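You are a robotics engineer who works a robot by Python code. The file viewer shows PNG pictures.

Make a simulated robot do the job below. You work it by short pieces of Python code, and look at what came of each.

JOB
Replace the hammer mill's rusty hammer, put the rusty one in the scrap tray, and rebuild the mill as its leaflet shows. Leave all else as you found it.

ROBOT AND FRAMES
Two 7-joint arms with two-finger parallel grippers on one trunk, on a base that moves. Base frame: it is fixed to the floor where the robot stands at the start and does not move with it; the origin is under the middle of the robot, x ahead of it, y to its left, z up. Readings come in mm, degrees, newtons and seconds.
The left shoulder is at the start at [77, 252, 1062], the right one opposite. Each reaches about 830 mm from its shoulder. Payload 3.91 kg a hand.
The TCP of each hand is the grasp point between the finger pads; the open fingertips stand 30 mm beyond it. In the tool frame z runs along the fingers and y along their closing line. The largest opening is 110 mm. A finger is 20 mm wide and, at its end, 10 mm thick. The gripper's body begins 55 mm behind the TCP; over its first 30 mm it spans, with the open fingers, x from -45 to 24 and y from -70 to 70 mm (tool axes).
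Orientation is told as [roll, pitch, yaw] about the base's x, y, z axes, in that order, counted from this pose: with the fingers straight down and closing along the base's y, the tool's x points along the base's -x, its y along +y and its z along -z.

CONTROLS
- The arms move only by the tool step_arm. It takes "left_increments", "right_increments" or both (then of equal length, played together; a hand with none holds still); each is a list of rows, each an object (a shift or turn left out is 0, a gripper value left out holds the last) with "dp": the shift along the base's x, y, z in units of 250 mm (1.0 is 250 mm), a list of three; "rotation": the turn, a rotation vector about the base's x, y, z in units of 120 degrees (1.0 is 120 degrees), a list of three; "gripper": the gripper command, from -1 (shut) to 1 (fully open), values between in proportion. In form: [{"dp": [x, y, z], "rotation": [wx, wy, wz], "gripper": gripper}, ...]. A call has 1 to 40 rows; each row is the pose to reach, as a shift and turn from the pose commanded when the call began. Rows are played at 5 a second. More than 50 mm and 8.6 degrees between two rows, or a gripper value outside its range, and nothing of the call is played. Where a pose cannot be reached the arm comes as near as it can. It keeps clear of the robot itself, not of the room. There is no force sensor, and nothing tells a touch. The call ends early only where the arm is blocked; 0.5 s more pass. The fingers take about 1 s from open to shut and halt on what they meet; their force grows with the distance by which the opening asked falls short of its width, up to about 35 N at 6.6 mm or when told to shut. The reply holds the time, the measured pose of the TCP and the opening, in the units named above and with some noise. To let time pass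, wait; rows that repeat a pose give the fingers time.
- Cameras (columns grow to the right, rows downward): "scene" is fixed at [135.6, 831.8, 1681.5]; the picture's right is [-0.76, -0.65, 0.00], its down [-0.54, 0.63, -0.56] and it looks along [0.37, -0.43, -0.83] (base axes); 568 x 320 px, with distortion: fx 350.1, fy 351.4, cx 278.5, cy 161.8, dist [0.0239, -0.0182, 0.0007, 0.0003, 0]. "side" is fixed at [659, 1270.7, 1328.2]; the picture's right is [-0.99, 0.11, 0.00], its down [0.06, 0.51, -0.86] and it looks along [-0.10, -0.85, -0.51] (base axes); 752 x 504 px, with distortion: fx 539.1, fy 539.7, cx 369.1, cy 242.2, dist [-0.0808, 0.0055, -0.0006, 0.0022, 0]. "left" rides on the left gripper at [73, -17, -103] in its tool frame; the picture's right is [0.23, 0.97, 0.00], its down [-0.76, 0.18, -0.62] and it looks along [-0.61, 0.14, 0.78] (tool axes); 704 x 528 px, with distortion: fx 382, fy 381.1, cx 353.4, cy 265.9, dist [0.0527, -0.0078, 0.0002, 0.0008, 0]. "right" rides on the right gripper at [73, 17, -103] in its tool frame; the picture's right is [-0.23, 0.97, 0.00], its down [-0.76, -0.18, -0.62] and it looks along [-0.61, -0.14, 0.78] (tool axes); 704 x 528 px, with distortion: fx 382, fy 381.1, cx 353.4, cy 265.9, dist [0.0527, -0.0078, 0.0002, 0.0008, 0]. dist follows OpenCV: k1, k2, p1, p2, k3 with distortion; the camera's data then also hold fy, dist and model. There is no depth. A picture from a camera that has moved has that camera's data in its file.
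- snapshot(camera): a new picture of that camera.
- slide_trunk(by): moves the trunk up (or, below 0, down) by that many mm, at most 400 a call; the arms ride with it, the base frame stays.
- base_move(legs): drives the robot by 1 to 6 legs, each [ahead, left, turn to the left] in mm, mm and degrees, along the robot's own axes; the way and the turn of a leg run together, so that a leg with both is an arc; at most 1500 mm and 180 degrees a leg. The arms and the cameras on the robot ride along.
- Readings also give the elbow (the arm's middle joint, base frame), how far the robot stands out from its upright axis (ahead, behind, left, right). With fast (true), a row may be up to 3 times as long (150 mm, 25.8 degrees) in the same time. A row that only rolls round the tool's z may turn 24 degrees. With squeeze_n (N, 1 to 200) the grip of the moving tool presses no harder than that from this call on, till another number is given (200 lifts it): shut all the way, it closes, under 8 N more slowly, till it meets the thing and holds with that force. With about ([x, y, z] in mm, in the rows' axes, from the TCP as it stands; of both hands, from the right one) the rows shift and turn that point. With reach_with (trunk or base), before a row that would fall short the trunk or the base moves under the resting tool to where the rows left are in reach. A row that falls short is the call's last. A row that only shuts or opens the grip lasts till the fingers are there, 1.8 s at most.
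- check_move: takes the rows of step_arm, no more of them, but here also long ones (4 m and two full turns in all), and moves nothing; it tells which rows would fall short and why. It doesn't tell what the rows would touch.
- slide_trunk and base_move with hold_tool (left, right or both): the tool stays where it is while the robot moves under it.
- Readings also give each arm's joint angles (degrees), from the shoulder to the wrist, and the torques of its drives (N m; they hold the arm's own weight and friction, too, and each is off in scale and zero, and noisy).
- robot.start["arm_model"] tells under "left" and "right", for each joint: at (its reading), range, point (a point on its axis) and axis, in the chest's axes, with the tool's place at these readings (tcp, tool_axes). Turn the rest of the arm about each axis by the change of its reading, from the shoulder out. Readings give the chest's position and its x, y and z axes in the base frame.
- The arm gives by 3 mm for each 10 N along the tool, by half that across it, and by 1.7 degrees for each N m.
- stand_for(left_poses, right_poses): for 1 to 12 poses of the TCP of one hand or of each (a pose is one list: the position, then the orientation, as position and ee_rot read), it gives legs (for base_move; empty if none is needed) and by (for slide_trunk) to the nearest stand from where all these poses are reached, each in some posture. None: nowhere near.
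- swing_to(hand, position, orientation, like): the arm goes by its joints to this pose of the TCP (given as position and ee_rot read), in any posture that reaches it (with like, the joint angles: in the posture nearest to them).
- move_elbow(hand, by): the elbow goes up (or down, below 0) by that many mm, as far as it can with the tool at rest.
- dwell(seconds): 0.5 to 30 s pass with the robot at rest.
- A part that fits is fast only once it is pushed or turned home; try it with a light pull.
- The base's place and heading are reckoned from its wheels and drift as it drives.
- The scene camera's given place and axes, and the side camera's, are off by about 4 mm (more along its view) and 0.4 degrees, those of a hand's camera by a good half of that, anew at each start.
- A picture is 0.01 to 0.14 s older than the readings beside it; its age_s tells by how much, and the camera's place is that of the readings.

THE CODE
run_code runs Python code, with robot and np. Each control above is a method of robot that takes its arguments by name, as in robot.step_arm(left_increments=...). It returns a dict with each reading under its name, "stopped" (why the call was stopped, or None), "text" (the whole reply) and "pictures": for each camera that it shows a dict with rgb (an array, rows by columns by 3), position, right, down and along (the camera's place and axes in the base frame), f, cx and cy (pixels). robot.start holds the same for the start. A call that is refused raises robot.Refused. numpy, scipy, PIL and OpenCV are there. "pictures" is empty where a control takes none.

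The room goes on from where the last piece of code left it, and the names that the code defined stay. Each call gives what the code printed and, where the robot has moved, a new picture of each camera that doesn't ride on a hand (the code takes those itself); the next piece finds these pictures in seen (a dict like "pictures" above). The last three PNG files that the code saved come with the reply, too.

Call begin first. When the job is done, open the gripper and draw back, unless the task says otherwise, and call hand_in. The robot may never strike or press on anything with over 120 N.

Request:
begin()

```text
The code runs in /workdir/runs/start0.
clock: 0.0
left_position: [390.0, 413.6, 1055.3]
left_ee_rot: [-0.2, -0.1, 0.0]
left_width: 110.0
left_joint angles: [30.8, 118.4, 16.5, 114.4, 121.8, -90.4, 29.2]
left_joint torques: [6.69, 10.49, 5.87, -3.7, 0.15, 0.09, -0.32]
left_elbow: [109.0, 541.0, 1226.8]
right_position: [362.0, 44.3, 1028.2]
right_ee_rot: [0.0, -0.1, -0.1]
right_width: 110.1
right_joint angles: [132.5, 4.4, -72.2, 104.3, -75.0, 105.1, -76.4]
right_joint torques: [11.12, 1.96, 9.55, -1.22, -0.09, 0.08, 0.03]
right_elbow: [403.4, -250.1, 1132.3]
trunk travel left (down, up): [-325.0, 189.0]
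robot x, y, heading: [0.4, 1.0, 0.0]
stands out: [469.0, 311.0, 620.0, 318.0]
chest position: [59.4, 0.2, 1072.1]
chest axes: [[0.8457, 0.0, -0.5337], [0.0, 1.0, 0.0], [0.5337, 0.0, 0.8457]]
at 0 s; pictures: scene, side
```

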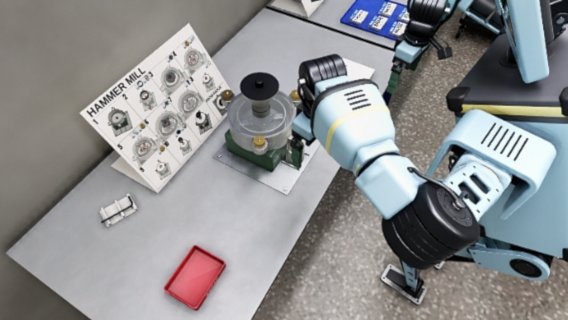

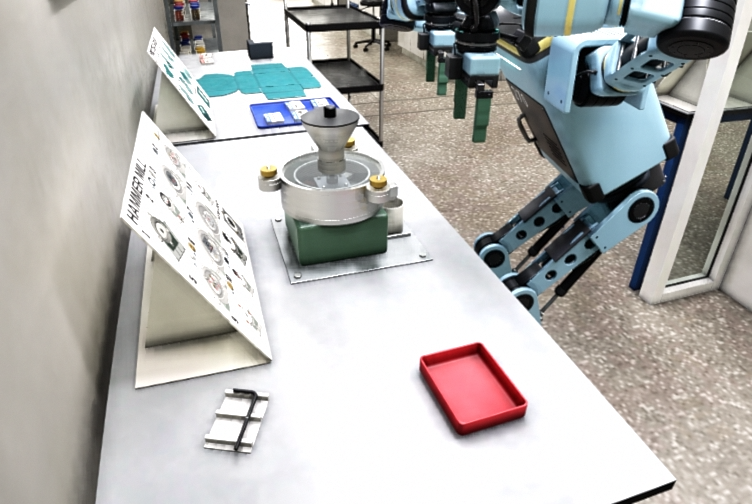

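```python
from PIL import Image
import cv2, os, json
print(robot.start.keys())
print(robot.start['arm_model'])
def save(p,name,scale=1,crop=None):
    im=p['rgb'] if isinstance(p,dict) else p
    im=Image.fromarray(np.asarray(im).astype(np.uint8))
    if crop: im=im.crop(crop)
    if scale!=1: im=im.resize((int(im.width*scale),int(im.height*scale)),Image.LANCZOS)
    im.save(name)
r=robot.snapshot(camera='left'); print(r.keys(), {k:v for k,v in r['pictures']['left'].items() if k!='rgb'})
L=r['pictures']['left']
R=robot.snapshot(camera='right')['pictures']['right']
save(L,'l.png',1.5); save(R,'r.png',1.5)
save(robot.start['pictures']['scene'],'s.png',4,(60,0,330,220))
print(os.getcwd())
```

```text
dict_keys(['stopped', 'text', 'clock', 'left_position', 'left_ee_rot', 'left_width', 'left_joint angles', 'left_joint torques', 'left_elbow', 'right_position', 'right_ee_rot', 'right_width', 'right_joint angles', 'right_joint torques', 'right_elbow', 'trunk travel left (down, up)', 'robot x, y, heading', 'stands out', 'chest position', 'chest axes', 'pictures', 'arm_model'])
{'left': {'at': [30.8, 118.44, 16.51, 114.39, 121.8, -90.41, 29.17], 'range': [[-66.0, 170.0], [-23.0, 147.0], [-147.0, 147.0], [2.0, 144.0], [-164.0, 164.0], [-115.0, 115.0], [-172.0, 172.0]], 'point': [[20.0, 182.0, 0.0], [20.0, 252.0, 0.0], [-4.3, 339.8, 40.8], [-40.3, 540.6, 157.3], [33.9, 515.1, 223.8], [187.2, 413.5, 322.7], [216.6, 413.5, 276.3]], 'axis': [[0.0, -1.0, 0.0], [0.859, 0.0, 0.512], [0.2438, -0.8793, -0.409], [0.6758, 0.4566, -0.5787], [-0.7342, 0.4863, -0.4737], [-0.4115, -0.8738, -0.2593], [-0.5347, 0.001, 0.845]], 'slides': [False, False, False, False, False, False, False], 'tcp': [288.8, 413.3, 162.2], 'tool_axes': [[-0.845, -0.0012, -0.5347], [-0.0005, 1.0, -0.0015], [0.5347, -0.001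, -0.845]]}, 'right': {'at': [132.5, 4.35, -72.18, 104.33, -75.01, 105.09, -76.39], 'range': [[-66.0, 170.0], [-23.0, 147.0], [-147.0, 147.0], [2.0, 144.0], [-164.0, 164.0], [-115.0, 115.0], [-172.0, 172.0]], 'point': [[20.0, -182.0, 0.0], [20.0, -252.0, 0.0], [93.4, -259.6, 67.3], [260.0, -248.8, 232.4], [247.8, -151.7, 263.8], [178.7, 44.4, 284.5], [208.0, 44.4, 238.0]], 'axis': [[0.0, -1.0, 0.0], [0.6756, 0.0, -0.7373], [0.7351, -0.0759, 0.6737], [-0.6603, -0.3052, 0.6862], [-0.3307, 0.9385, 0.0992], [-0.8221, -0.2349, -0.5186], [0.5335, 0.0001, -0.8458]], 'slides': [False, False, False, False, False, False, False], 'tcp': [280.0, 44.4, 123.8], 'tool_axes': [[-0.8458, 0.0004, -0.5335], [0.0003, 1.0, 0.0003], [0.5335, 0.0001, -0.8458]]}}
dict_keys(['stopped', 'text', 'taken', 'pictures']) {'position': array([ 318.8,  397.4, 1158.8]), 'right': array([-0.2294,  0.9734, -0.0011]), 'down': array([0.7606, 0.18  , 0.6239]), 'along': array([ 0.6074,  0.1423, -0.7815]), 'f': 382.0, 'cx': 353.4, 'cy': 265.9, 'fy': 381.1, 'dist': array([ 0.0527, -0.0078,  0.0002,  0.0008,  0.    ]), 'model': 'radial', 'age_s': 0.104}
/workdir/runs/start0
at 0 s; pictures: l.png, r.png, s.png
```

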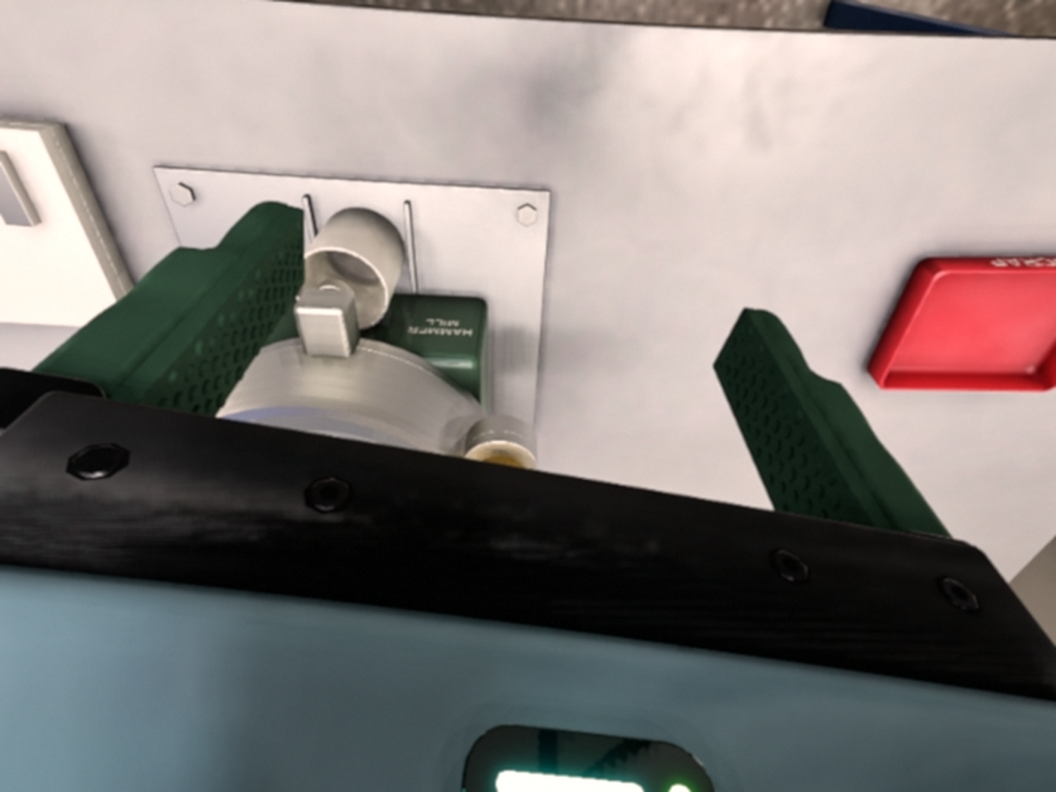

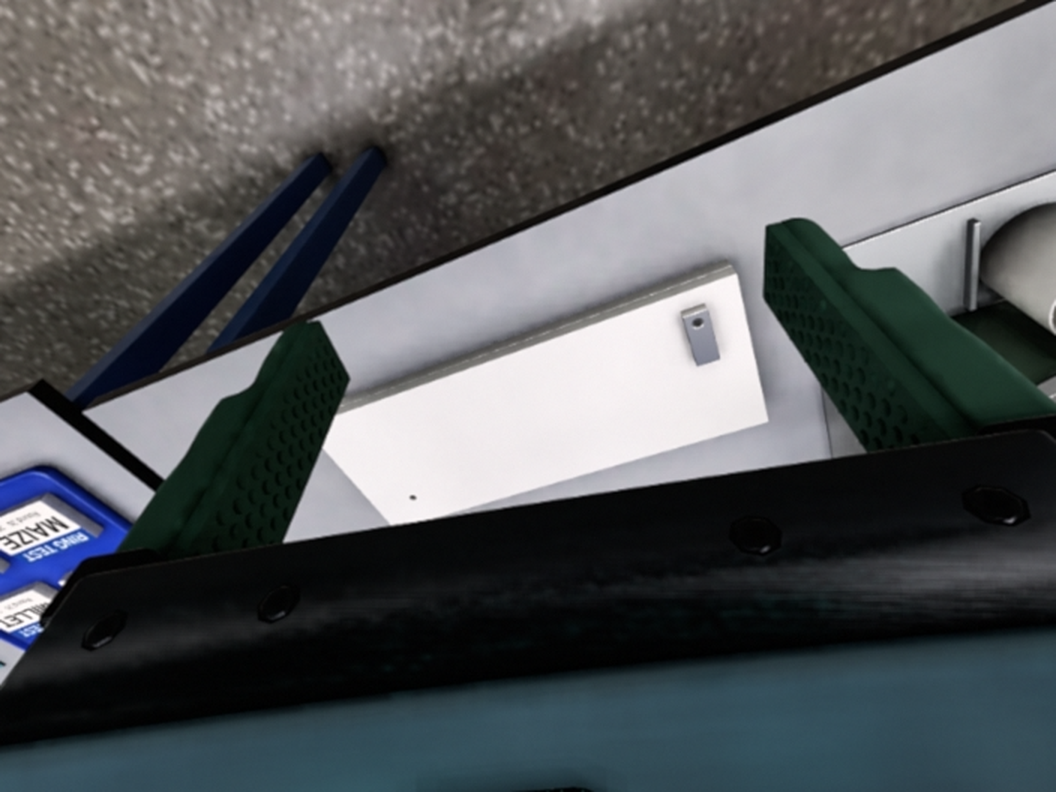

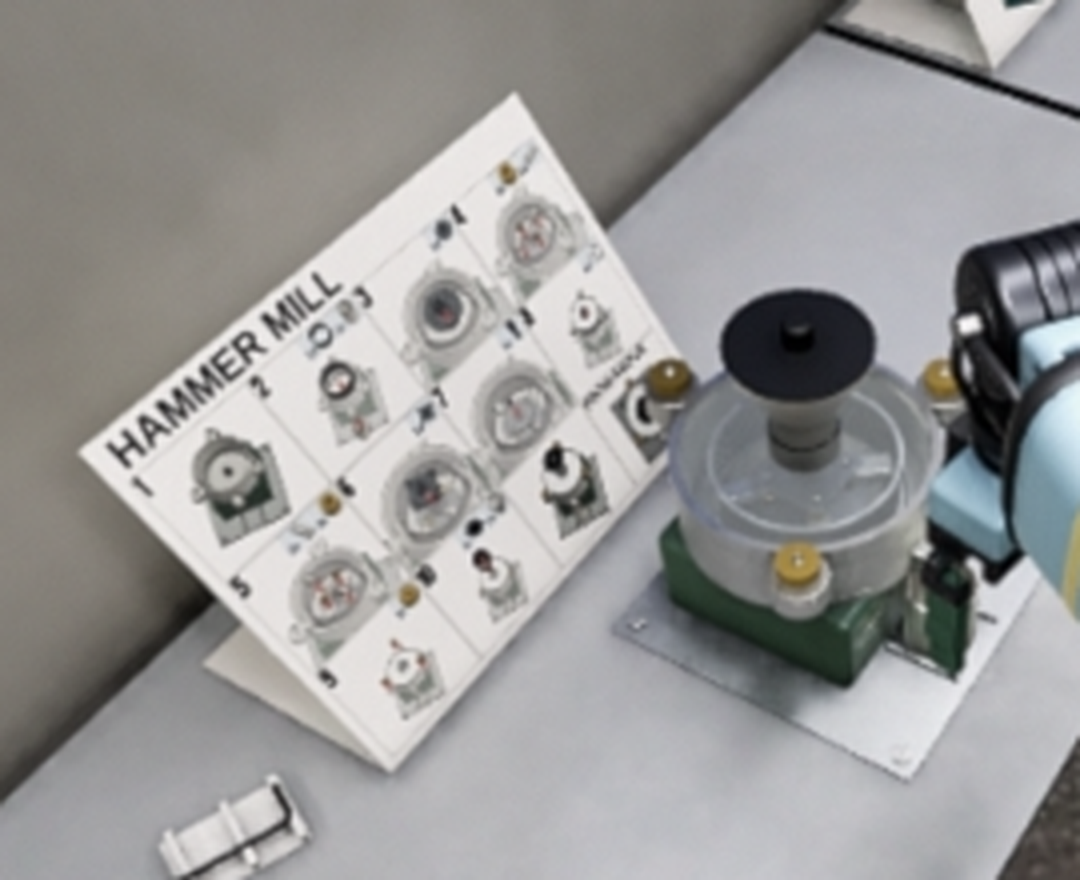

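```python
from scipy.spatial.transform import Rotation as Rot
from scipy.optimize import least_squares
def K(p): return np.array([[p['f'],0,p['cx']],[0,p.get('fy',p['f']),p['cy']],[0,0,1.]])
def CR(p):
    M=np.array([p['right'],p['down'],p['along']],float).T
    u,s,vt=np.linalg.svd(M); return u@vt
def ray(p,uv):
    n=cv2.undistortPoints(np.array([[uv]],float),K(p),np.array(p['dist'],float))[0,0]
    d=CR(p)@np.array([n[0],n[1],1.]); return np.array(p['position'],float),d/np.linalg.norm(d)
def onz(p,uv,z):
    o,d=ray(p,uv); return o+d*(z-o[2])/d[2]
def proj(p,X):
    X=np.atleast_2d(np.array(X,float)); Xc=(X-np.array(p['position']))@CR(p)
    uv,_=cv2.projectPoints(Xc,np.zeros(3),np.zeros(3),K(p),np.array(p['dist'],float)); return uv[:,0].squeeze()
def tri(*obs):
    A=np.zeros((3,3));b=np.zeros(3);rs=[]
    for p,uv in obs:
        o,d=ray(p,uv);M=np.eye(3)-np.outer(d,d);A+=M;b+=M@o;rs.append((o,M))
    X=np.linalg.solve(A,b); return X.round(1),[round(float(np.linalg.norm(M@(X-o))),1) for o,M in rs]
np.set_printoptions(suppress=True,precision=2,linewidth=150)
S0=robot.start['pictures']['scene'];D0=robot.start['pictures']['side']
print('knob top',tri((S0,(259,83)),(D0,(330,108))))
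print('nut near',tri((S0,(259.5,141)),(D0,(378,180))))
print('nut far',tri((S0,(227.5,94.5)),(D0,(268,170))))
print('nut 3',tri((S0,(295,94)),(D0,(350,142))))
print('leaf TL',tri((S0,(80,113)),(D0,(121,215))))
print('leaf TR',tri((S0,(188.5,23.5)),(D0,(142,111))))
print('leaf BL',tri((S0,(157.5,193)),(D0,(271,360))))
print('plate',tri((S0,(287,194.5)),(D0,(432,260))),tri((S0,(213,157)),(D0,(292,283))))
print('table corner',tri((S0,(6,252)),(D0,(95,504))))
print('tray',tri((S0,(195,245)),(D0,(420,357))),tri((S0,(226,263)),(D0,(481,343))))
print('key',tri((S0,(129,197)),(D0,(236,390))))
```

```text
knob top (array([ 620.6,  349.6, 1048. ]), [3.8, 3.8])
nut near (array([547. , 433.7, 946.2]), [2.6, 2.6])
nut far (array([736. , 367.5, 945. ]), [3.8, 3.8])
nut 3 (array([581.4, 241.7, 947.5]), [0.3, 0.3])
leaf TL (array([ 879.3,  708.6, 1044. ]), [2.2, 2.2])
leaf TR (array([ 957.4,  297.6, 1042.3]), [3.3, 3.3])
leaf BL (array([733.5, 681.6, 783.8]), [2.4, 2.4])
plate (array([444.2, 436.8, 779.4]), [1.6, 1.6]) (array([705.1, 487.6, 782.4]), [1.9, 1.9])
table corner (array([ 820.9, 1013.4,  919.7]), [35.8, 35.8])
tray (array([522.8, 717.9, 802.2]), [2.1, 2.1]) (array([428.1, 697.8, 800.6]), [2.3, 2.3])
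key (array([777.4, 744.9, 793.5]), [1.6, 1.6])
at 0 s; pictures: none, as the robot has not moved
```

```python
R0=np.diag([-1.,1,-1])
def RPY(r,p,y): return Rot.from_euler('xyz',[r,p,y],degrees=True).as_matrix()@R0
def toRPY(R): return Rot.from_matrix(R@R0.T).as_euler('xyz',degrees=True)
st=dict(robot.start); cmd={}
def upd(r):
    for k,v in r.items():
        if k not in('pictures',): st[k]=v
    return r
def meas(h): return np.array(st[h+'_position'],float),RPY(*st[h+'_ee_rot'])
def sync(h): cmd[h]=meas(h)
sync('left');sync('right')
def show(h):
    print(h,'pos',st[h+'_position'],'rot',st[h+'_ee_rot'],'w',st[h+'_width'],'q',st[h+'_joint angles'],'stopped',st.get('stopped'),'t',st['clock'])
def mkrows(h,poses,grip=None):
    p0,Rc=cmd[h];rows=[]
    for i,(p,R) in enumerate(poses):
        row={'dp':((np.array(p)-p0)/250).tolist(),'rotation':(Rot.from_matrix(R@Rc.T).as_rotvec(degrees=True)/120).tolist()}
        if grip is not None: row['gripper']=float(grip[i] if hasattr(grip,'__len__') else grip)
        rows.append(row)
    return rows
def interp(a,b,mm=30,deg=7):
    (p0,Ra),(p1,Rb)=a,b
    rv=Rot.from_matrix(Rb@Ra.T).as_rotvec()
    n=int(max(1,np.ceil(np.linalg.norm(p1-p0)/mm),np.ceil(np.degrees(np.linalg.norm(rv))/deg)))
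    return [(p0+(p1-p0)*t,Rot.from_rotvec(rv*t).as_matrix()@Ra) for t in np.arange(1,n+1)/n]
def play(h,poses,grip=None,quiet=False,**kw):
    for i in range(0,len(poses),40):
        ch=poses[i:i+40]
        g=grip[i:i+40] if hasattr(grip,'__len__') else grip
        r=upd(robot.step_arm(**{h+'_increments':mkrows(h,ch,g)},**kw))
        cmd[h]=(np.array(ch[-1][0],float),ch[-1][1])
        p,R=meas(h)
        e=np.linalg.norm(p-cmd[h][0]); ea=np.degrees(Rot.from_matrix(R@cmd[h][1].T).magnitude())
        if r['stopped'] or e>8 or ea>5:
            print('!!',r['text'][:600],'err',e,ea); sync(h); return False
    if not quiet: show(h)
    return True
def go(h,pos=None,R=None,grip=None,mm=30,deg=7,d=None,**kw):
    p=cmd[h][0] if pos is None else np.array(pos,float)
    if d is not None: p=p+np.array(d,float)
    R=cmd[h][1] if R is None else (RPY(*R) if np.ndim(R)==1 else R)
    return play(h,interp(cmd[h],(p,R),mm,deg),grip,**kw)
def chk(h,poses):
    poses=[(np.array(p,float),RPY(*R) if np.ndim(R)==1 else R) for p,R in poses]
    r=robot.check_move(**{h+'_increments':mkrows(h,poses)}); print(r['text'])
def G(w): return w/55.-1
def grip(h,w,**kw):
    return play(h,[cmd[h]]*2,G(w),**kw)
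def snap(c):
    return robot.snapshot(camera=c)['pictures'][c]
def up(p,name,scale=1.5,crop=(0,0,704,340)):
    im=Image.fromarray(p['rgb']).crop(crop); im=im.resize((int(im.width*scale),int(im.height*scale)),Image.LANCZOS).rotate(180); im.save(name)
chk('left',[((390,450,1150),(0,0,0)),((690,530,1110),(0,-35,10))])
```

```text
every row is in reach
at 0 s; pictures: scene, side
```

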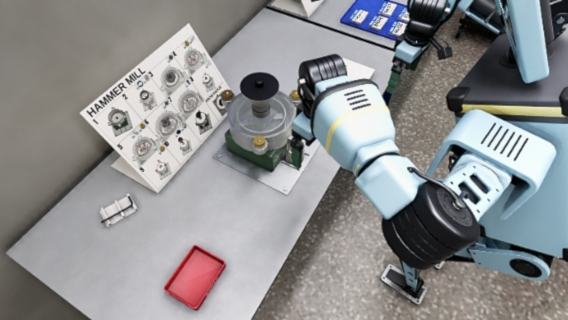

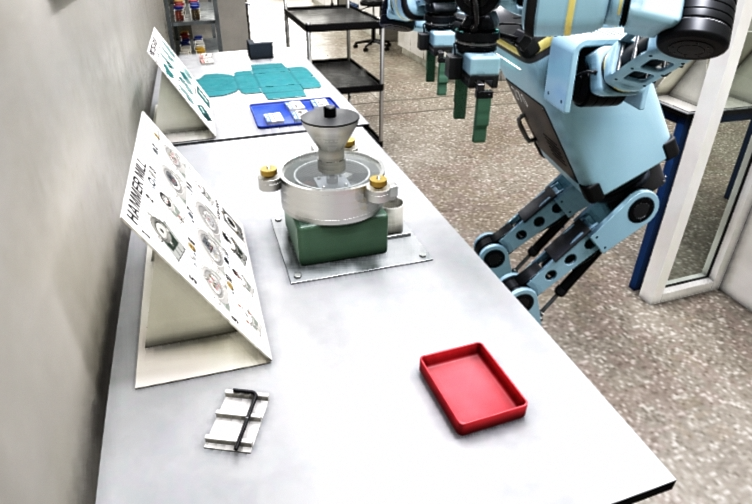

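```python
go('left',(390,470,1150))
go('left',(660,540,1120),(0,-30,5))
L=snap('left'); up(L,'l.png',2)
```

```text
left pos [391.9, 469.1, 1151.4] rot [-0.3, -0.1, -0.1] w 110.0 q [33.2, 122.5, 19.6, 96.0, 125.8, -103.8, 16.1] stopped None t 1.3
left pos [661.8, 540.3, 1119.7] rot [0.2, -29.7, 4.8] w 110.0 q [-12.4, 136.5, 36.6, 48.6, 126.2, -68.3, -2.9] stopped None t 3.8
at 4 s; pictures: scene, side, l.png
```

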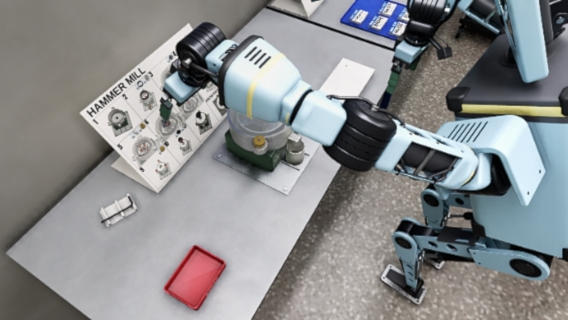

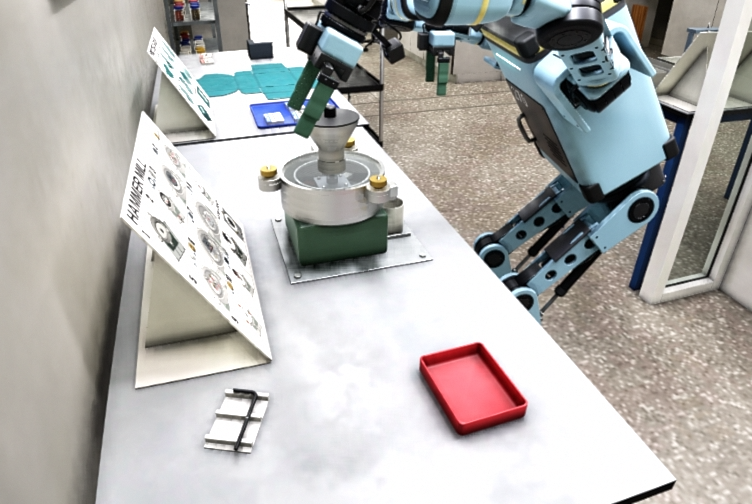

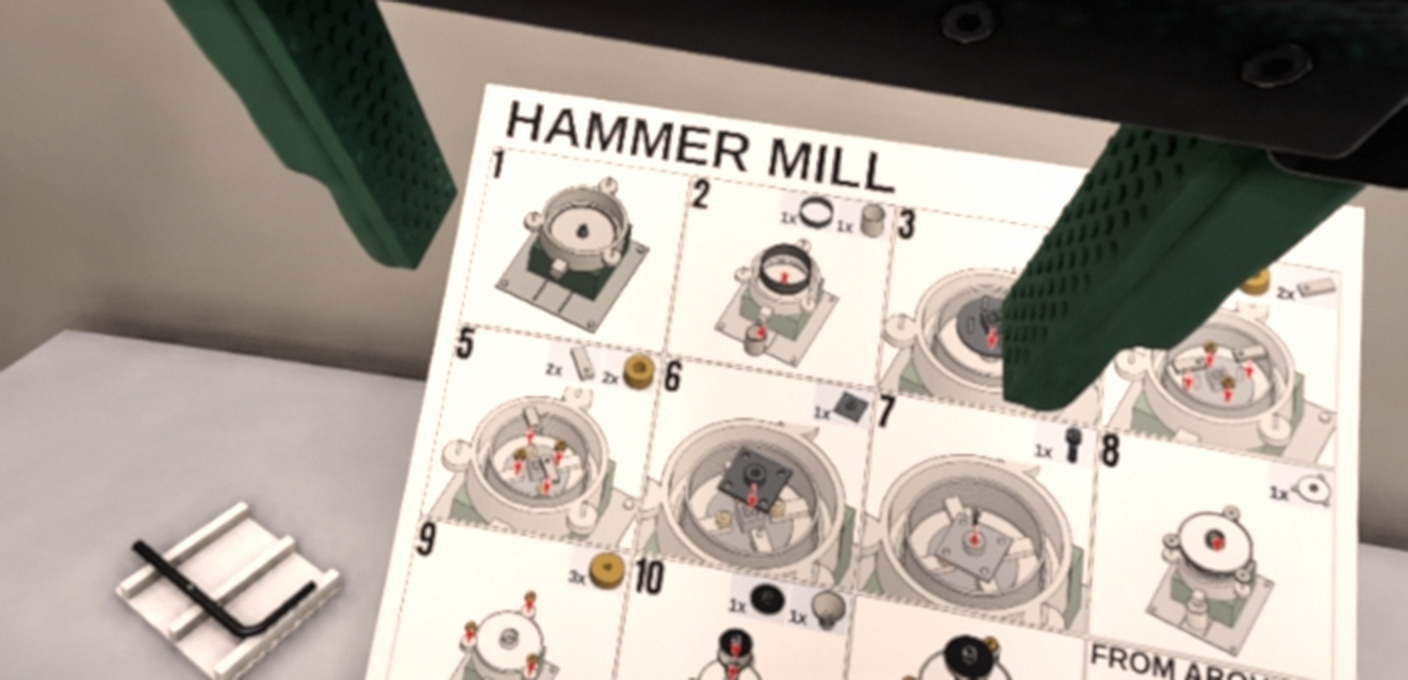

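```python
TL=np.array([879.3,708.6,1044.]);TR=np.array([957.4,297.6,1042.3]);BL=np.array([733.5,681.6,783.8])
eu=(TR-TL)/np.linalg.norm(TR-TL);ev=BL-TL;ev-=eu*(ev@eu);ev/=np.linalg.norm(ev);en=np.cross(ev,eu)
print(en)
def rect(p,O,eu,ev,u0,u1,v0,v1,s,name=None):
    U,V=np.meshgrid(np.arange(u0,u1,1/s),np.arange(v0,v1,1/s))
    X=O+U[...,None]*eu+V[...,None]*ev
    Xc=(X-np.array(p['position']))@CR(p)
    x=Xc[...,0]/Xc[...,2];y=Xc[...,1]/Xc[...,2];k1,k2,p1,p2,k3=p['dist'];r2=x*x+y*y
    f=1+k1*r2+k2*r2*r2
    xd=x*f+2*p1*x*y+p2*(r2+2*x*x);yd=y*f+p1*(r2+2*y*y)+2*p2*x*y
    im=cv2.remap(p['rgb'],(p['f']*xd+p['cx']).astype(np.float32),(p['fy']*yd+p['cy']).astype(np.float32),cv2.INTER_CUBIC)
    if name: Image.fromarray(im).save(name)
    return im
CAM={'left':np.array([73,-17,-103.]),'right':np.array([73,17,-103.])}
def camaxes(h):
    s=1 if h=='left' else -1
    M=np.array([[0.2294*s,0.9734,0],[-0.7606,0.18*s,-0.6239],[-0.6074,0.1423*s,0.7815]]).T
    return M
def viewpose(h,X,dist,R,uv=(400,130)):
    R=RPY(*R) if np.ndim(R)==1 else R
    d=camaxes(h)@np.array([(uv[0]-353.4)/382,(uv[1]-265.9)/381,1]);d/=np.linalg.norm(d)
    c=np.array(X)-R@d*dist
    return c-R@CAM[h],R
def tips(p,R): return [p+R@np.array([0,s*65,30]) for s in(-1,1)]
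for uv,dist,R in [((330,240),260,(0,-15,-15)),((330,90),220,(0,-25,0)),((120,130),220,(0,-35,10))]:
    p,Rm=viewpose('left',TL+eu*uv[0]+ev*uv[1],dist,R,(370,130))
    print(p,p+Rm@CAM['left'],[round((t-TL)@en) for t in tips(p,Rm)])
    chk('left',[(p,Rm)])
```

```text
[-0.85 -0.16  0.5 ]
[778.76 362.28 970.21] [ 680.5   371.01 1050.8 ] [110, 61]
left hand would fall short: row 1 (row 1: joint 2 at its end (1 is at the shoulder); short by 114.0 mm and 11.0 degrees; no clear posture reaches the last pose from here; it does with the base 100.0 mm ahead and 0.0 to the left; it does with the tool turned by [14.0, -26.0, 5.0] degrees about the base axes; with reach_with the robot looks for a place from which the rows are in reach)
[ 857.7   368.47 1061.84] [ 748.01  351.47 1124.34] [69, 48]
left hand would fall short: row 1 (row 1: joint 2 at its end (1 is at the shoulder); short by 185.0 mm and 5.0 degrees; no clear posture reaches the last pose from here; it does with the base 200.0 mm ahead and 0.0 to the left; with reach_with the robot looks for a place from which the rows are in reach)
[ 784.93  561.67 1019.63] [ 670.81  524.28 1062.13] [66, 65]
left hand would fall short: row 1 (row 1: joint 2 at its end (1 is at the shoulder); short by 74.0 mm and 3.0 degrees; no clear posture reaches the last pose from here; it does with the base 100.0 mm ahead and 0.0 to the left; with reach_with the robot looks for a place from which the rows are in reach)
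at 4 s; pictures: scene, side
```

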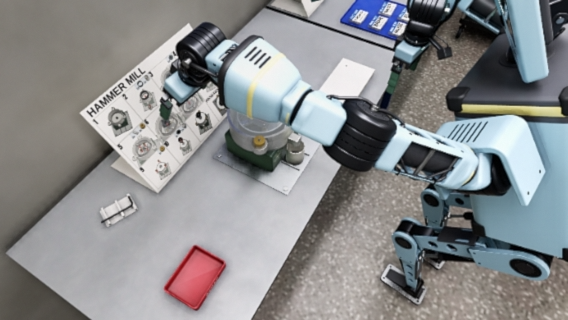

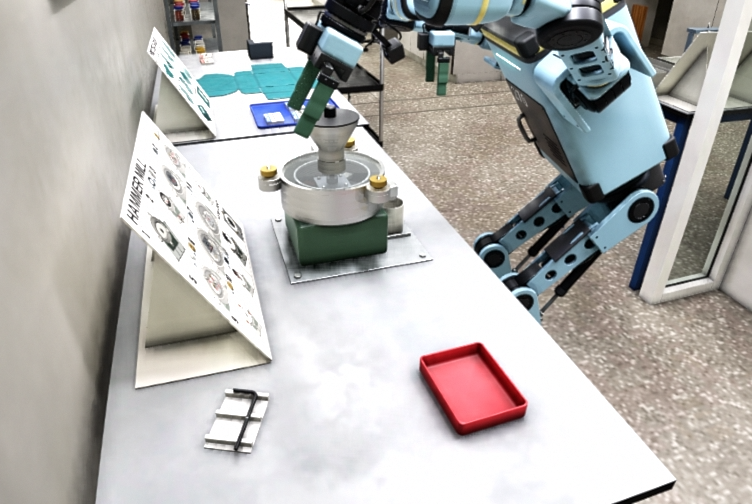

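```python
S1=seen['scene'];D1=seen['side']
for uv in [(251,319),(300,236),(340,166),(393,52),(6,252),(265,8)]: print('scene',uv,onz(S1,uv,780))
for uv in [(676,484),(540,322),(375,140)]: print('side',uv,onz(D1,uv,780))
print('board',[onz(S1,uv,790) for uv in [(343,59),(375,69)]],[onz(R,np.array(uv)/1.5,790) for uv in [(737,275),(767,421),(326,420)]])
print('spare',onz(R,np.array((702,338))/1.5,795))
print(st['stands out'],st['trunk travel left (down, up)'])
save(S1,'s.png',3,(268,0,568,320))
```

```text
scene (251, 319) [291.84 751.09 780.  ]
scene (300, 236) [333.6  513.04 780.  ]
scene (340, 166) [382.93 254.84 780.  ]
scene (393, 52) [ 536.41 -322.3   780.  ]
scene (6, 252) [ 893.6  1053.01  780.  ]
scene (265, 8) [1117.55 -214.    780.  ]
side (676, 484) [263.92 941.99 780.  ]
side (540, 322) [311.92 636.11 780.  ]
side (375, 140) [ 473.23 -218.32  780.  ]
Traceback (most recent call last):
  File "code6", line 5, in <module>
    print('board',[onz(S1,uv,790) for uv in [(343,59),(375,69)]],[onz(R,np.array(uv)/1.5,790) for uv in [(737,275),(767,421),(326,420)]])
                                                                  ~~~^^^^^^^^^^^^^^^^^^^^^^^^
  File "code2", line 12, in onz
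    o,d=ray(p,uv); return o+d*(z-o[2])/d[2]
        ~~~^^^^^^
  File "code2", line 9, in ray
    n=cv2.undistortPoints(np.array([[uv]],float),K(p),np.array(p['dist'],float))[0,0]
                                                 ~^^^
  File "code2", line 4, in K
    def K(p): return np.array([[p['f'],0,p['cx']],[0,p.get('fy',p['f']),p['cy']],[0,0,1.]])
                                ~^^^^^
TypeError: tuple indices must be integers or slices, not str
at 4 s; pictures: none, as the robot has not moved
```

```python
import time
AM=robot.start['arm_model']
def chest(): return np.array(st['chest position'],float),np.array(st['chest axes'],float).T
def fk(h,q,ch=None,full=False):
    m=AM[h];Rr=np.eye(3);t=np.zeros(3);pts=[]
    for i in range(7):
        a=np.array(m['axis'][i]);a=a/np.linalg.norm(a);pt=np.array(m['point'][i])
        pts.append(Rr@pt+t)
        Ri=Rot.from_rotvec(a*np.radians(q[i]-m['at'][i])).as_matrix()
        t=Rr@(pt-Ri@pt)+t;Rr=Rr@Ri
    c,C=ch or chest()
    p=c+C@(Rr@np.array(m['tcp'])+t);Rt=C@Rr@np.array(m['tool_axes']).T
    if full: return p,Rt,[c+C@x for x in pts]
    return p,Rt
pp,RR=fk('left',st['left_joint angles']);print(pp,toRPY(RR),st['left_position'],st['left_ee_rot'])
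go('left',(420,470,1150),(0,0,0))
go('right',(362,44,1150))
go('right',(380,-250,1150))
print(st['stands out'],st['chest position'],st['chest axes'])
Rp=snap('right');save(Rp,'r.png',1.5)
```

```text
[ 661.36  541.06 1118.9 ] [  0.2 -29.6   4.8] [661.8, 540.3, 1119.7] [0.2, -29.7, 4.8]
left pos [420.0, 469.9, 1149.9] rot [0.1, 0.0, 0.1] w 110.0 q [26.2, 125.0, 23.1, 91.0, 125.8, -102.1, 14.2] stopped None t 6.1
!! clock: 7.4
left_position: [420.0, 469.8, 1149.5]
left_ee_rot: [0.1, 0.1, 0.1]
left_width: 110.0
left_joint angles: [26.6, 125.7, 21.8, 91.1, 126.5, -101.3, 13.8]
left_joint torques: [7.84, 10.69, 5.53, -4.15, 0.16, 0.07, -0.32]
left_elbow: [125.2, 514.3, 1262.6]
right_position: [361.4, 45.2, 1125.4]
right_ee_rot: [0.0, 0.0, -0.1]
right_width: 110.1
right_joint angles: [145.5, 3.2, -69.1, 93.2, -64.0, 109.0, -81.2]
right_joint torques: [10.84, 2.97, 8.26, -2.34, -0.08, 0.07, -0.07]
right_elbow: [375.7, -239.5, 1204.5]
right hand out of reach, approached as far as the arm can: row 5 (row 5: the  err 24.636558201177284 0.1
!! clock: 8.7
left_position: [420.2, 470.3, 1149.4]
left_ee_rot: [0.0, 0.1, 0.1]
left_width: 110.0
left_joint angles: [26.6, 125.7, 21.9, 91.0, 126.5, -101.4, 13.8]
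left_joint torques: [7.78, 11.16, 5.49, -3.84, 0.15, 0.08, -0.34]
left_elbow: [124.3, 516.6, 1259.0]
right_position: [364.3, -14.1, 1131.5]
right_ee_rot: [0.0, -0.1, -0.1]
right_width: 110.1
right_joint angles: [143.4, 12.0, -65.8, 100.8, -62.3, 112.1, -81.2]
right_joint torques: [10.89, 2.26, 8.28, -2.52, -0.01, 0.17, -0.03]
right_elbow: [381.5, -293.9, 1192.2]
right hand out of reach, approached as far as the arm can: row 3 (row 3:  err 237.1445761555596 0.1
[465.0, 312.0, 591.0, 358.0] [60.5, -0.4, 1073.0] [[0.8453, -0.0001, -0.5343], [-0.0001, 1.0, -0.0004], [0.5343, 0.0004, 0.8453]]
at 9 s; pictures: scene, side, r.png
```

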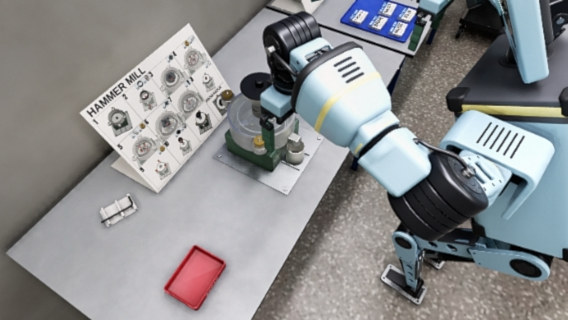

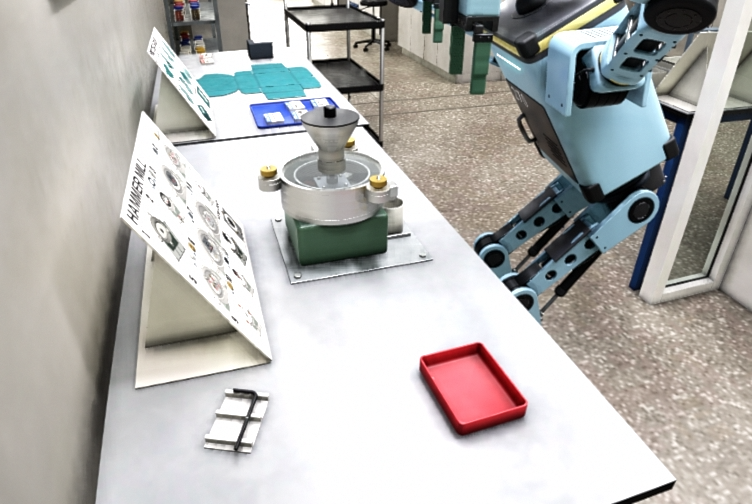

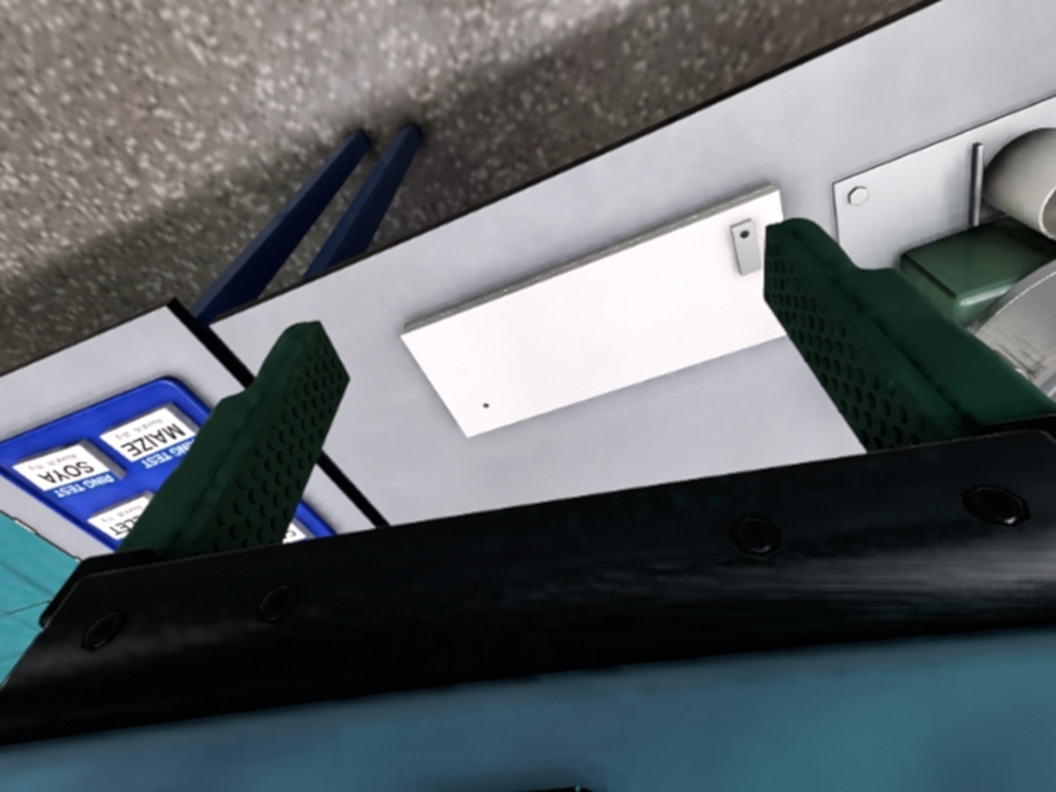

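```python
CH={0:chest()}
r=upd(robot.slide_trunk(by=90));print(r['text']);CH[90]=chest()
r=upd(robot.slide_trunk(by=80));print(r['text']);CH[170]=chest()
sync('left');sync('right')
```

```text
clock: 10.4
left_position: [420.4, 471.3, 1239.8]
left_ee_rot: [0.0, 0.1, 0.1]
left_width: 110.0
left_joint angles: [14.5, 126.0, 26.6, 87.1, 125.4, -102.3, 13.2]
left_joint torques: [9.03, 11.07, 5.73, -4.26, 0.22, -0.03, -0.35]
left_elbow: [128.5, 513.7, 1347.0]
right_position: [365.8, -14.4, 1220.2]
right_ee_rot: [0.0, -0.1, 0.0]
right_width: 110.1
right_joint angles: [134.0, 10.9, -63.5, 98.0, -65.6, 115.3, -83.1]
right_joint torques: [11.23, 1.68, 8.18, -2.45, -0.11, 0.09, -0.03]
right_elbow: [373.0, -288.2, 1267.3]
trunk travel left (down, up): [-415.0, 99.0]
robot x, y, heading: [0.5, 1.0, 0.0]
stands out: [466.0, 286.0, 588.0, 354.0]
chest position: [41.9, 0.4, 1157.2]
chest axes: [[0.9022, -0.0001, -0.4314], [0.0, 1.0, -0.0002], [0.4314, 0.0001, 0.9022]]
clock: 11.9
left_position: [422.0, 469.9, 1318.0]
left_ee_rot: [0.2, 0.0, 0.1]
left_width: 110.0
left_joint angles: [-8.1, 129.8, 28.9, 80.2, 126.1, -98.8, 10.2]
left_joint torques: [10.85, 9.29, 5.67, -3.72, 0.06, -0.01, -0.29]
left_elbow: [124.4, 498.0, 1441.7]
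right_position: [367.5, -14.3, 1296.9]
right_ee_rot: [0.1, 0.4, -0.1]
right_width: 110.1
right_joint angles: [118.4, 11.0, -66.3, 92.2, -70.5, 115.1, -90.8]
right_joint torques: [12.58, 1.47, 8.77, -1.83, 0.15, 0.13, 0.05]
right_elbow: [334.7, -287.8, 1347.6]
trunk travel left (down, up): [-495.0, 19.0]
robot x, y, heading: [0.4, 1.0, 0.0]
stands out: [468.0, 280.0, 574.0, 357.0]
chest position: [0.7, -0.3, 1246.0]
chest axes: [[0.9783, -0.0001, -0.207], [0.0001, 1.0, -0.0001], [0.207, 0.0001, 0.9783]]
at 12 s; pictures: scene, side
```

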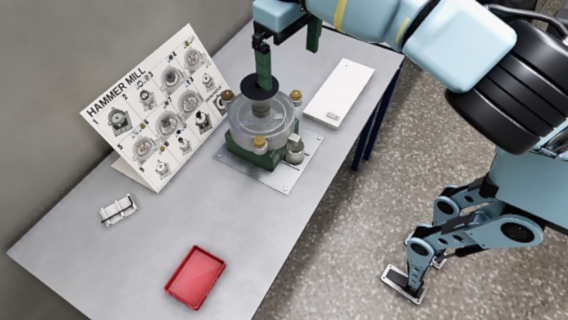

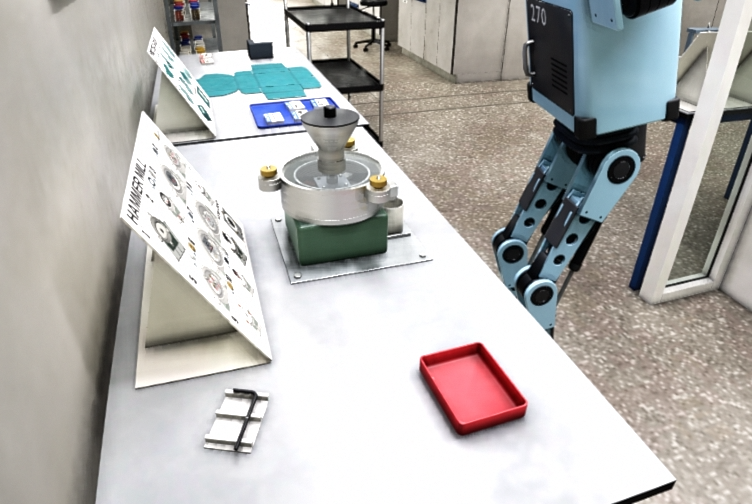

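```python
S2=seen['scene'];D2=seen['side']
def ony(p,uv,y):
    o,d=ray(p,uv); return o+d*(y-o[1])/d[1]
print('handle',ony(D2,(525,57),0),'chest bottom front',ony(D2,(533,97),-130),'knee',ony(D2,(513,296),100),ony(D2,(493,250),-100))
print('foot',onz(S2,(381,277),0),onz(S2,(392,265),0))
print('board',[onz(S2,uv,790) for uv in [(343,59),(375,69),(337,128),(303,111)]],onz(S2,(333,116),795))
def fkq(h,q,ch):
    m=AM[h];Rr=np.eye(3);t=np.zeros(3);pts=[];axs=[]
    for i in range(7):
        a=AX[h][i];pt=PT[h][i]
        pts.append(Rr@pt+t);axs.append(Rr@a)
        th=np.radians(q[i]-m['at'][i]);Kx=KX[h][i];Ri=np.eye(3)+np.sin(th)*Kx+(1-np.cos(th))*Kx@Kx
        t=Rr@(pt-Ri@pt)+t;Rr=Rr@Ri
    c,C=ch
    return c+C@(Rr@np.array(m['tcp'])+t),C@Rr@np.array(m['tool_axes']).T,np.array(pts)@C.T+c,np.array(axs)@C.T
AX={h:[np.array(a)/np.linalg.norm(a) for a in AM[h]['axis']] for h in AM};PT={h:np.array(AM[h]['point']) for h in AM}
KX={h:[np.array([[0,-a[2],a[1]],[a[2],0,-a[0]],[-a[1],a[0],0]]) for a in AX[h]] for h in AM}
def ik(h,p,Rt,q0,ch=None,margin=3,it=80):
    ch=ch or chest();q=np.array(q0,float);rg=np.array(AM[h]['range']);lo=rg[:,0]+margin;hi=rg[:,1]-margin
    q=np.clip(q,lo,hi)
    for k in range(it):
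        pp,RR,pts,axs=fkq(h,q,ch)
        e=np.r_[p-pp,200*cv2.Rodrigues(Rt@RR.T)[0].ravel()]
        if np.linalg.norm(e)<0.3: return q,0.
        J=np.r_[np.cross(axs,pp-pts).T,200*axs.T]
        free=np.ones(7,bool)
        for _ in range(3):
            Jf=J*free;dq=np.degrees(Jf.T@np.linalg.solve(Jf@Jf.T+100*np.eye(6),e))
            bad=((q<=lo)&(dq<0))|((q>=hi)&(dq>0))
            if not bad.any():break
            free&=~bad
        dq*=min(1,15/max(1e-9,np.abs(dq).max()));q=np.clip(q+dq,lo,hi)
    return q,np.linalg.norm(e)
qL0=[30.8,118.4,16.5,114.4,121.8,-90.4,29.2]
for lev in (0,90,170):
  for z in (810,950,1080):
    print('lev',lev,'z',z)
    for y in (-50,50,150,250,400,550):
        s=''
        for x in range(300,800,50):
            best=None
            for q0 in (qL0,[60,30,0,80,0,60,0]):
                q,e=ik('left',np.array([x,y,z]),RPY(0,0,0),q0,CH[lev],it=40)
                if e<1:best=q;break
            s+=' %4d'%x if best is not None else '    .'
        print('  y',y,s)
```

```text
handle [ 139.48    0.   1056.5 ] chest bottom front [  47.97 -130.    920.54] knee [117.17 100.   420.8 ] [ 116.12 -100.    450.95]
foot [ 87.52 145.34   0.  ] [77.54 61.32  0.  ]
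board [array([ 655.93, -149.36,  790.  ]), array([ 532.79, -180.86,  790.  ]), array([474.29, 144.75, 790.  ]), array([605.78, 159.27, 790.  ])] [512.85 114.84 795.  ]
lev 0 z 810
  y -50     .    .    .    .    .  550  600    .    .    .
  y 50     .    .    .    .    .    .    .  650    .    .
  y 150     .  350  400  450  500  550  600  650  700    .
  y 250     .  350  400  450  500  550  600  650  700    .
  y 400   300  350  400  450  500  550  600  650  700    .
  y 550   300  350  400  450  500  550  600    .    .    .
lev 0 z 950
  y -50     .    .    .    .  500  550  600    .    .    .
  y 50     .    .    .    .    .    .  600    .    .    .
  y 150     .  350  400  450  500  550  600  650  700    .
  y 250     .  350  400  450  500  550  600  650  700    .
  y 400   300  350  400  450  500  550  600  650    .    .
  y 550   300  350  400  450  500  550  600    .    .    .
lev 0 z 1080
  y -50   300  350  400  450  500  550  600    .    .    .
  y 50   300  350  400  450  500  550  600  650    .    .
  y 150   300  350  400  450  500  550  600  650    .    .
  y 250   300  350  400  450  500  550  600  650    .    .
  y 400   300  350  400  450  500  550  600  650    .    .
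  y 550   300  350  400  450  500  550  600    .    .    .
lev 90 z 810
  y -50     .    .    .    .  500  550  600    .    .    .
  y 50     .    .    .    .    .  550  600  650    .    .
  y 150     .    .    .    .    .    .  600  650    .    .
  y 250   300  350  400  450  500  550  600  650    .    .
  y 400   300  350  400  450  500  550  600  650    .    .
  y 550   300  350  400  450  500  550  600    .    .    .
lev 90 z 950
  y -50     .    .    .    .  500  550  600    .    .    .
  y 50     .    .    .    .    .    .    .  650    .    .
  y 150     .  350  400  450  500  550  600  650    .    .
  y 250     .  350  400  450  500  550  600  650  700    .
  y 400   300  350  400  450  500  550  600  650    .    .
  y 550   300  350  400  450  500  550  600    .    .    .
lev 90 z 1080
  y -50     .    .  400  450  500  550  600    .    .    .
  y 50   300    .    .    .    .  550    .  650    .    .
  y 150   300  350  400  450  500  550  600  650    .    .
  y 250     .  350  400  450  500  550  600  650    .    .
  y 400   300  350  400  450  500  550  600  650    .    .
  y 550   300  350  400  450  500  550  600    .    .    .
lev 170 z 810
  y -50   300  350  400  450  500    .    .    .    .    .
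  y 50   300  350  400  450  500  550    .    .    .    .
  y 150   300  350  400  450  500  550    .    .    .    .
  y 250   300  350  400  450  500  550    .    .    .    .
  y 400   300  350  400    .  500    .    .    .    .    .
  y 550   300  350  400  450    .    .    .    .    .    .
lev 170 z 950
  y -50   300  350  400  450  500  550    .    .    .    .
  y 50   300  350  400  450  500  550  600    .    .    .
  y 150   300  350  400  450  500  550  600    .    .    .
  y 250   300  350  400  450  500  550  600  650    .    .
  y 400   300  350  400  450  500  550  600    .    .    .
  y 550   300  350  400  450  500    .    .    .    .    .
lev 170 z 1080
  y -50   300  350  400  450  500  550    .    .    .    .
  y 50   300  350  400  450  500  550  600    .    .    .
  y 150   300  350  400  450  500  550  600    .    .    .
  y 250   300  350  400  450  500  550  600  650    .    .
  y 400   300  350  400  450  500  550  600    .    .    .
  y 550   300  350  400  450  500  550    .    .    .    .
at 12 s; pictures: none, as the robot has not moved
```

```python
r=upd(robot.base_move(legs=[[0,0,10.5],[200,270,0]]));print(r['text'])
sync('left');sync('right')
```

```text
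clock: 16.0
left_position: [476.0, 846.4, 1320.5]
left_ee_rot: [0.2, 0.0, 10.9]
left_width: 110.0
left_joint angles: [-7.9, 129.9, 28.9, 80.1, 126.2, -99.0, 10.1]
left_joint torques: [11.2, 9.58, 5.45, -3.97, 0.2, -0.02, -0.32]
left_elbow: [173.2, 814.8, 1442.3]
right_position: [513.4, 360.7, 1298.7]
right_ee_rot: [0.1, 0.1, 10.8]
right_width: 110.1
right_joint angles: [118.7, 10.9, -66.2, 92.2, -70.4, 115.1, -90.7]
right_joint torques: [12.14, 2.02, 8.6, -1.75, 0.02, 0.14, -0.03]
right_elbow: [531.6, 82.7, 1347.5]
trunk travel left (down, up): [-495.0, 19.0]
robot x, y, heading: [151.1, 304.9, 10.7]
stands out: [466.0, 280.0, 574.0, 356.0]
chest position: [151.5, 306.0, 1246.2]
chest axes: [[0.961, 0.1848, -0.2058], [-0.1889, 0.982, -0.0004], [0.202, 0.0392, 0.9786]]
at 16 s; pictures: scene, side
```

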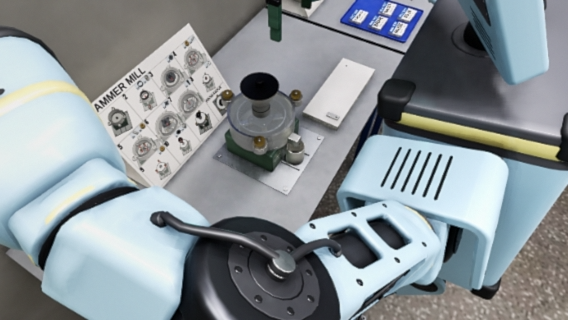

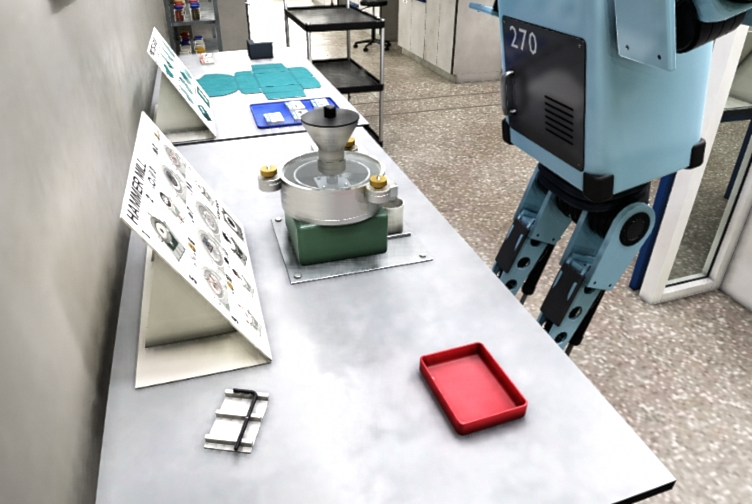

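```python
r=upd(robot.slide_trunk(by=-80));sync('left');sync('right');print(st['chest position'],st['trunk travel left (down, up)'])
go('right',(560,200,1150),(0,0,10.7))
go('right',(520,60,1050),(0,0,10.7))
rng=np.random.default_rng(0)
def iks(h,p,Rt,n=30,ch=None):
    Rt=RPY(*Rt) if np.ndim(Rt)==1 else Rt
    rg=np.array(AM[h]['range']);out=[]
    for k in range(n):
        q,e=ik(h,np.array(p,float),Rt,rng.uniform(rg[:,0],rg[:,1]),ch)
        if e<1: out.append((np.minimum(q-rg[:,0],rg[:,1]-q).min(),q,fkq(h,q,ch or chest())[2][3]))
    out.sort(key=lambda x:-x[0]);return out
for m,q,el in iks('left',(620,560,1120),(0,0,10)): print(round(m),q.round(),el.round())
```

```text
[192.8, 312.8, 1160.8] [-415.0, 99.0]
right pos [561.4, 200.0, 1148.7] rot [0.1, 0.2, 10.9] w 110.1 q [138.3, 44.8, -81.3, 118.3, -63.1, 103.2, -102.0] stopped None t 19.4
right pos [522.4, 58.9, 1046.6] rot [0.1, 0.2, 10.9] w 110.1 q [129.1, 76.9, -85.4, 139.6, -73.8, 99.2, -116.0] stopped None t 21.1
24 [ 145.   33. -105.   93.  -65.   91. -123.] [ 389.  764. 1294.]
6 [ 124.   33.  -75.   93.   99. -109.   62.] [ 419.  770. 1206.]
4 [ 122.   32.  -72.   93.   97. -111.   63.] [ 423.  768. 1196.]
3 [ 121.   32.  -71.   93.  -84.  112. -117.] [ 424.  767. 1192.]
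3 [ 121.   32.  -71.   93.   96. -112.   63.] [ 424.  767. 1192.]
at 21 s; pictures: scene, side
```

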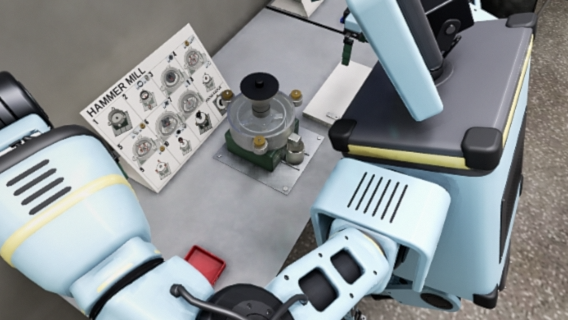

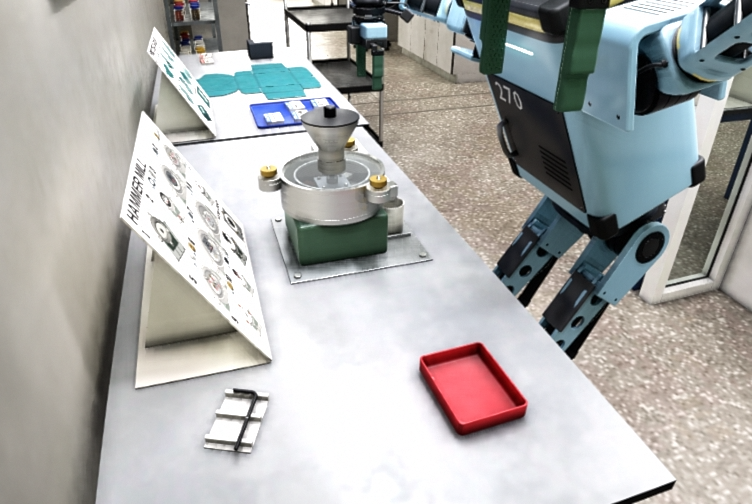

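```python
def swing(h,p,rot,like=None):
    rot=list(toRPY(rot)) if np.ndim(rot)==2 else list(rot)
    kw={} if like is None else {'like':[float(x) for x in like]}
    r=upd(robot.swing_to(hand=h,position=[float(x) for x in p],orientation=[float(x) for x in rot],**kw));sync(h);show(h);return r
sol=iks('left',(600,720,1190),(0,0,10),40)
for m,q,el in sol[:8]: print(round(m),q.round(),el.round())
q,e=ik('left',np.array([600,720,1190.]),RPY(0,0,10),[145,53,-105,93,-65,91,-123]);print(q,e)
swing('left',(600,720,1190),(0,0,10),q)
```

```text
13 [ -24.  134.   67.   84.  -63.  101. -146.] [ 315.  816. 1310.]
12 [ 158.   45. -115.   84.  -62.  100. -147.] [ 313.  814. 1314.]
12 [ -22.  135.   64.   84.  118. -100.   33.] [ 313.  813. 1315.]
12 [ 153.   47. -107.   84.  114. -103.   35.] [ 320.  820. 1297.]
11 [ 152.   47. -107.   84.  114. -104.   35.] [ 320.  820. 1296.]
7 [ 163.   43. -124.   84.  122.  -96.   31.] [ 307.  805. 1332.]
7 [ 146.   48.  -97.   84.  109. -108.   37.] [ 329.  825. 1277.]
7 [-11. 140.  45.  84. 128. -91.  27.] [ 300.  789. 1357.]
[ 150.34   47.22 -103.62   83.68  -67.84  105.02 -144.34] 0.0
left pos [598.5, 720.5, 1187.9] rot [0.2, 0.2, 10.0] w 110.0 q [147.9, 47.5, -101.7, 84.1, -69.1, 105.5, -143.7] stopped None t 28.3
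at 28 s; pictures: scene, side
```

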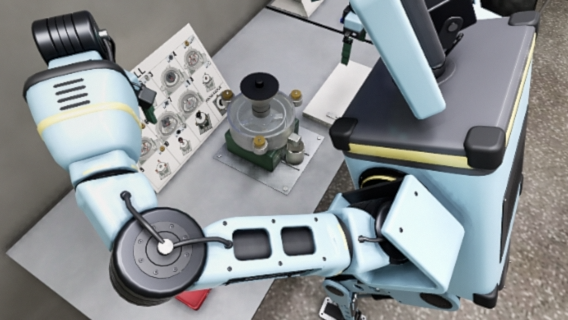

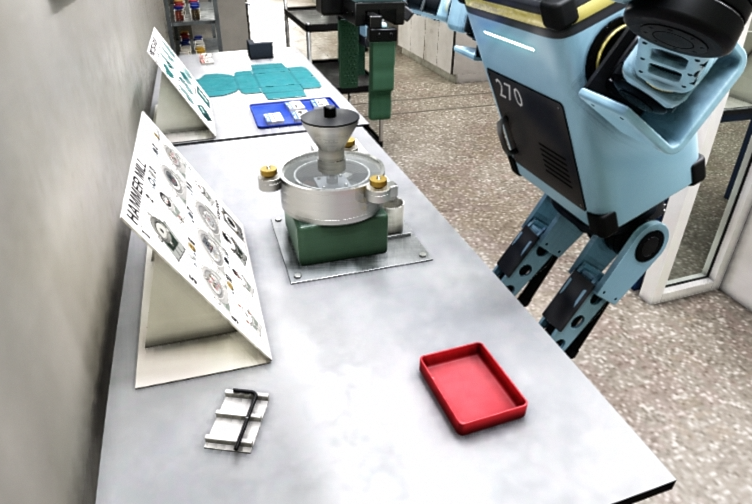

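```python
p1,R1=viewpose('left',TL+eu*130+ev*140,240,(0,-30,5),(370,140));print(p1,p1+R1@CAM['left'],[round((t-TL)@en) for t in tips(p1,R1)])
go('left',(690,620,1120),R1);go('left',p1,R1)
La=snap('left');up(La,'l.png',2);rect(La,TL,eu,ev,-10,300,-10,300,4,'rect.png');
```

```text
[ 770.66  551.24 1024.5 ] [ 657.85  524.3  1077.2 ] [89, 77]
left pos [690.3, 619.0, 1121.3] rot [0.1, -30.2, 5.0] w 110.0 q [140.3, 42.4, -102.9, 100.3, -94.7, 72.6, -126.3] stopped None t 30.1
left pos [771.8, 549.5, 1026.9] rot [0.0, -30.1, 5.0] w 110.0 q [129.3, 25.0, -107.2, 83.6, -100.8, 62.9, -122.3] stopped None t 31.7
at 32 s; pictures: scene, side, l.png, rect.png
```

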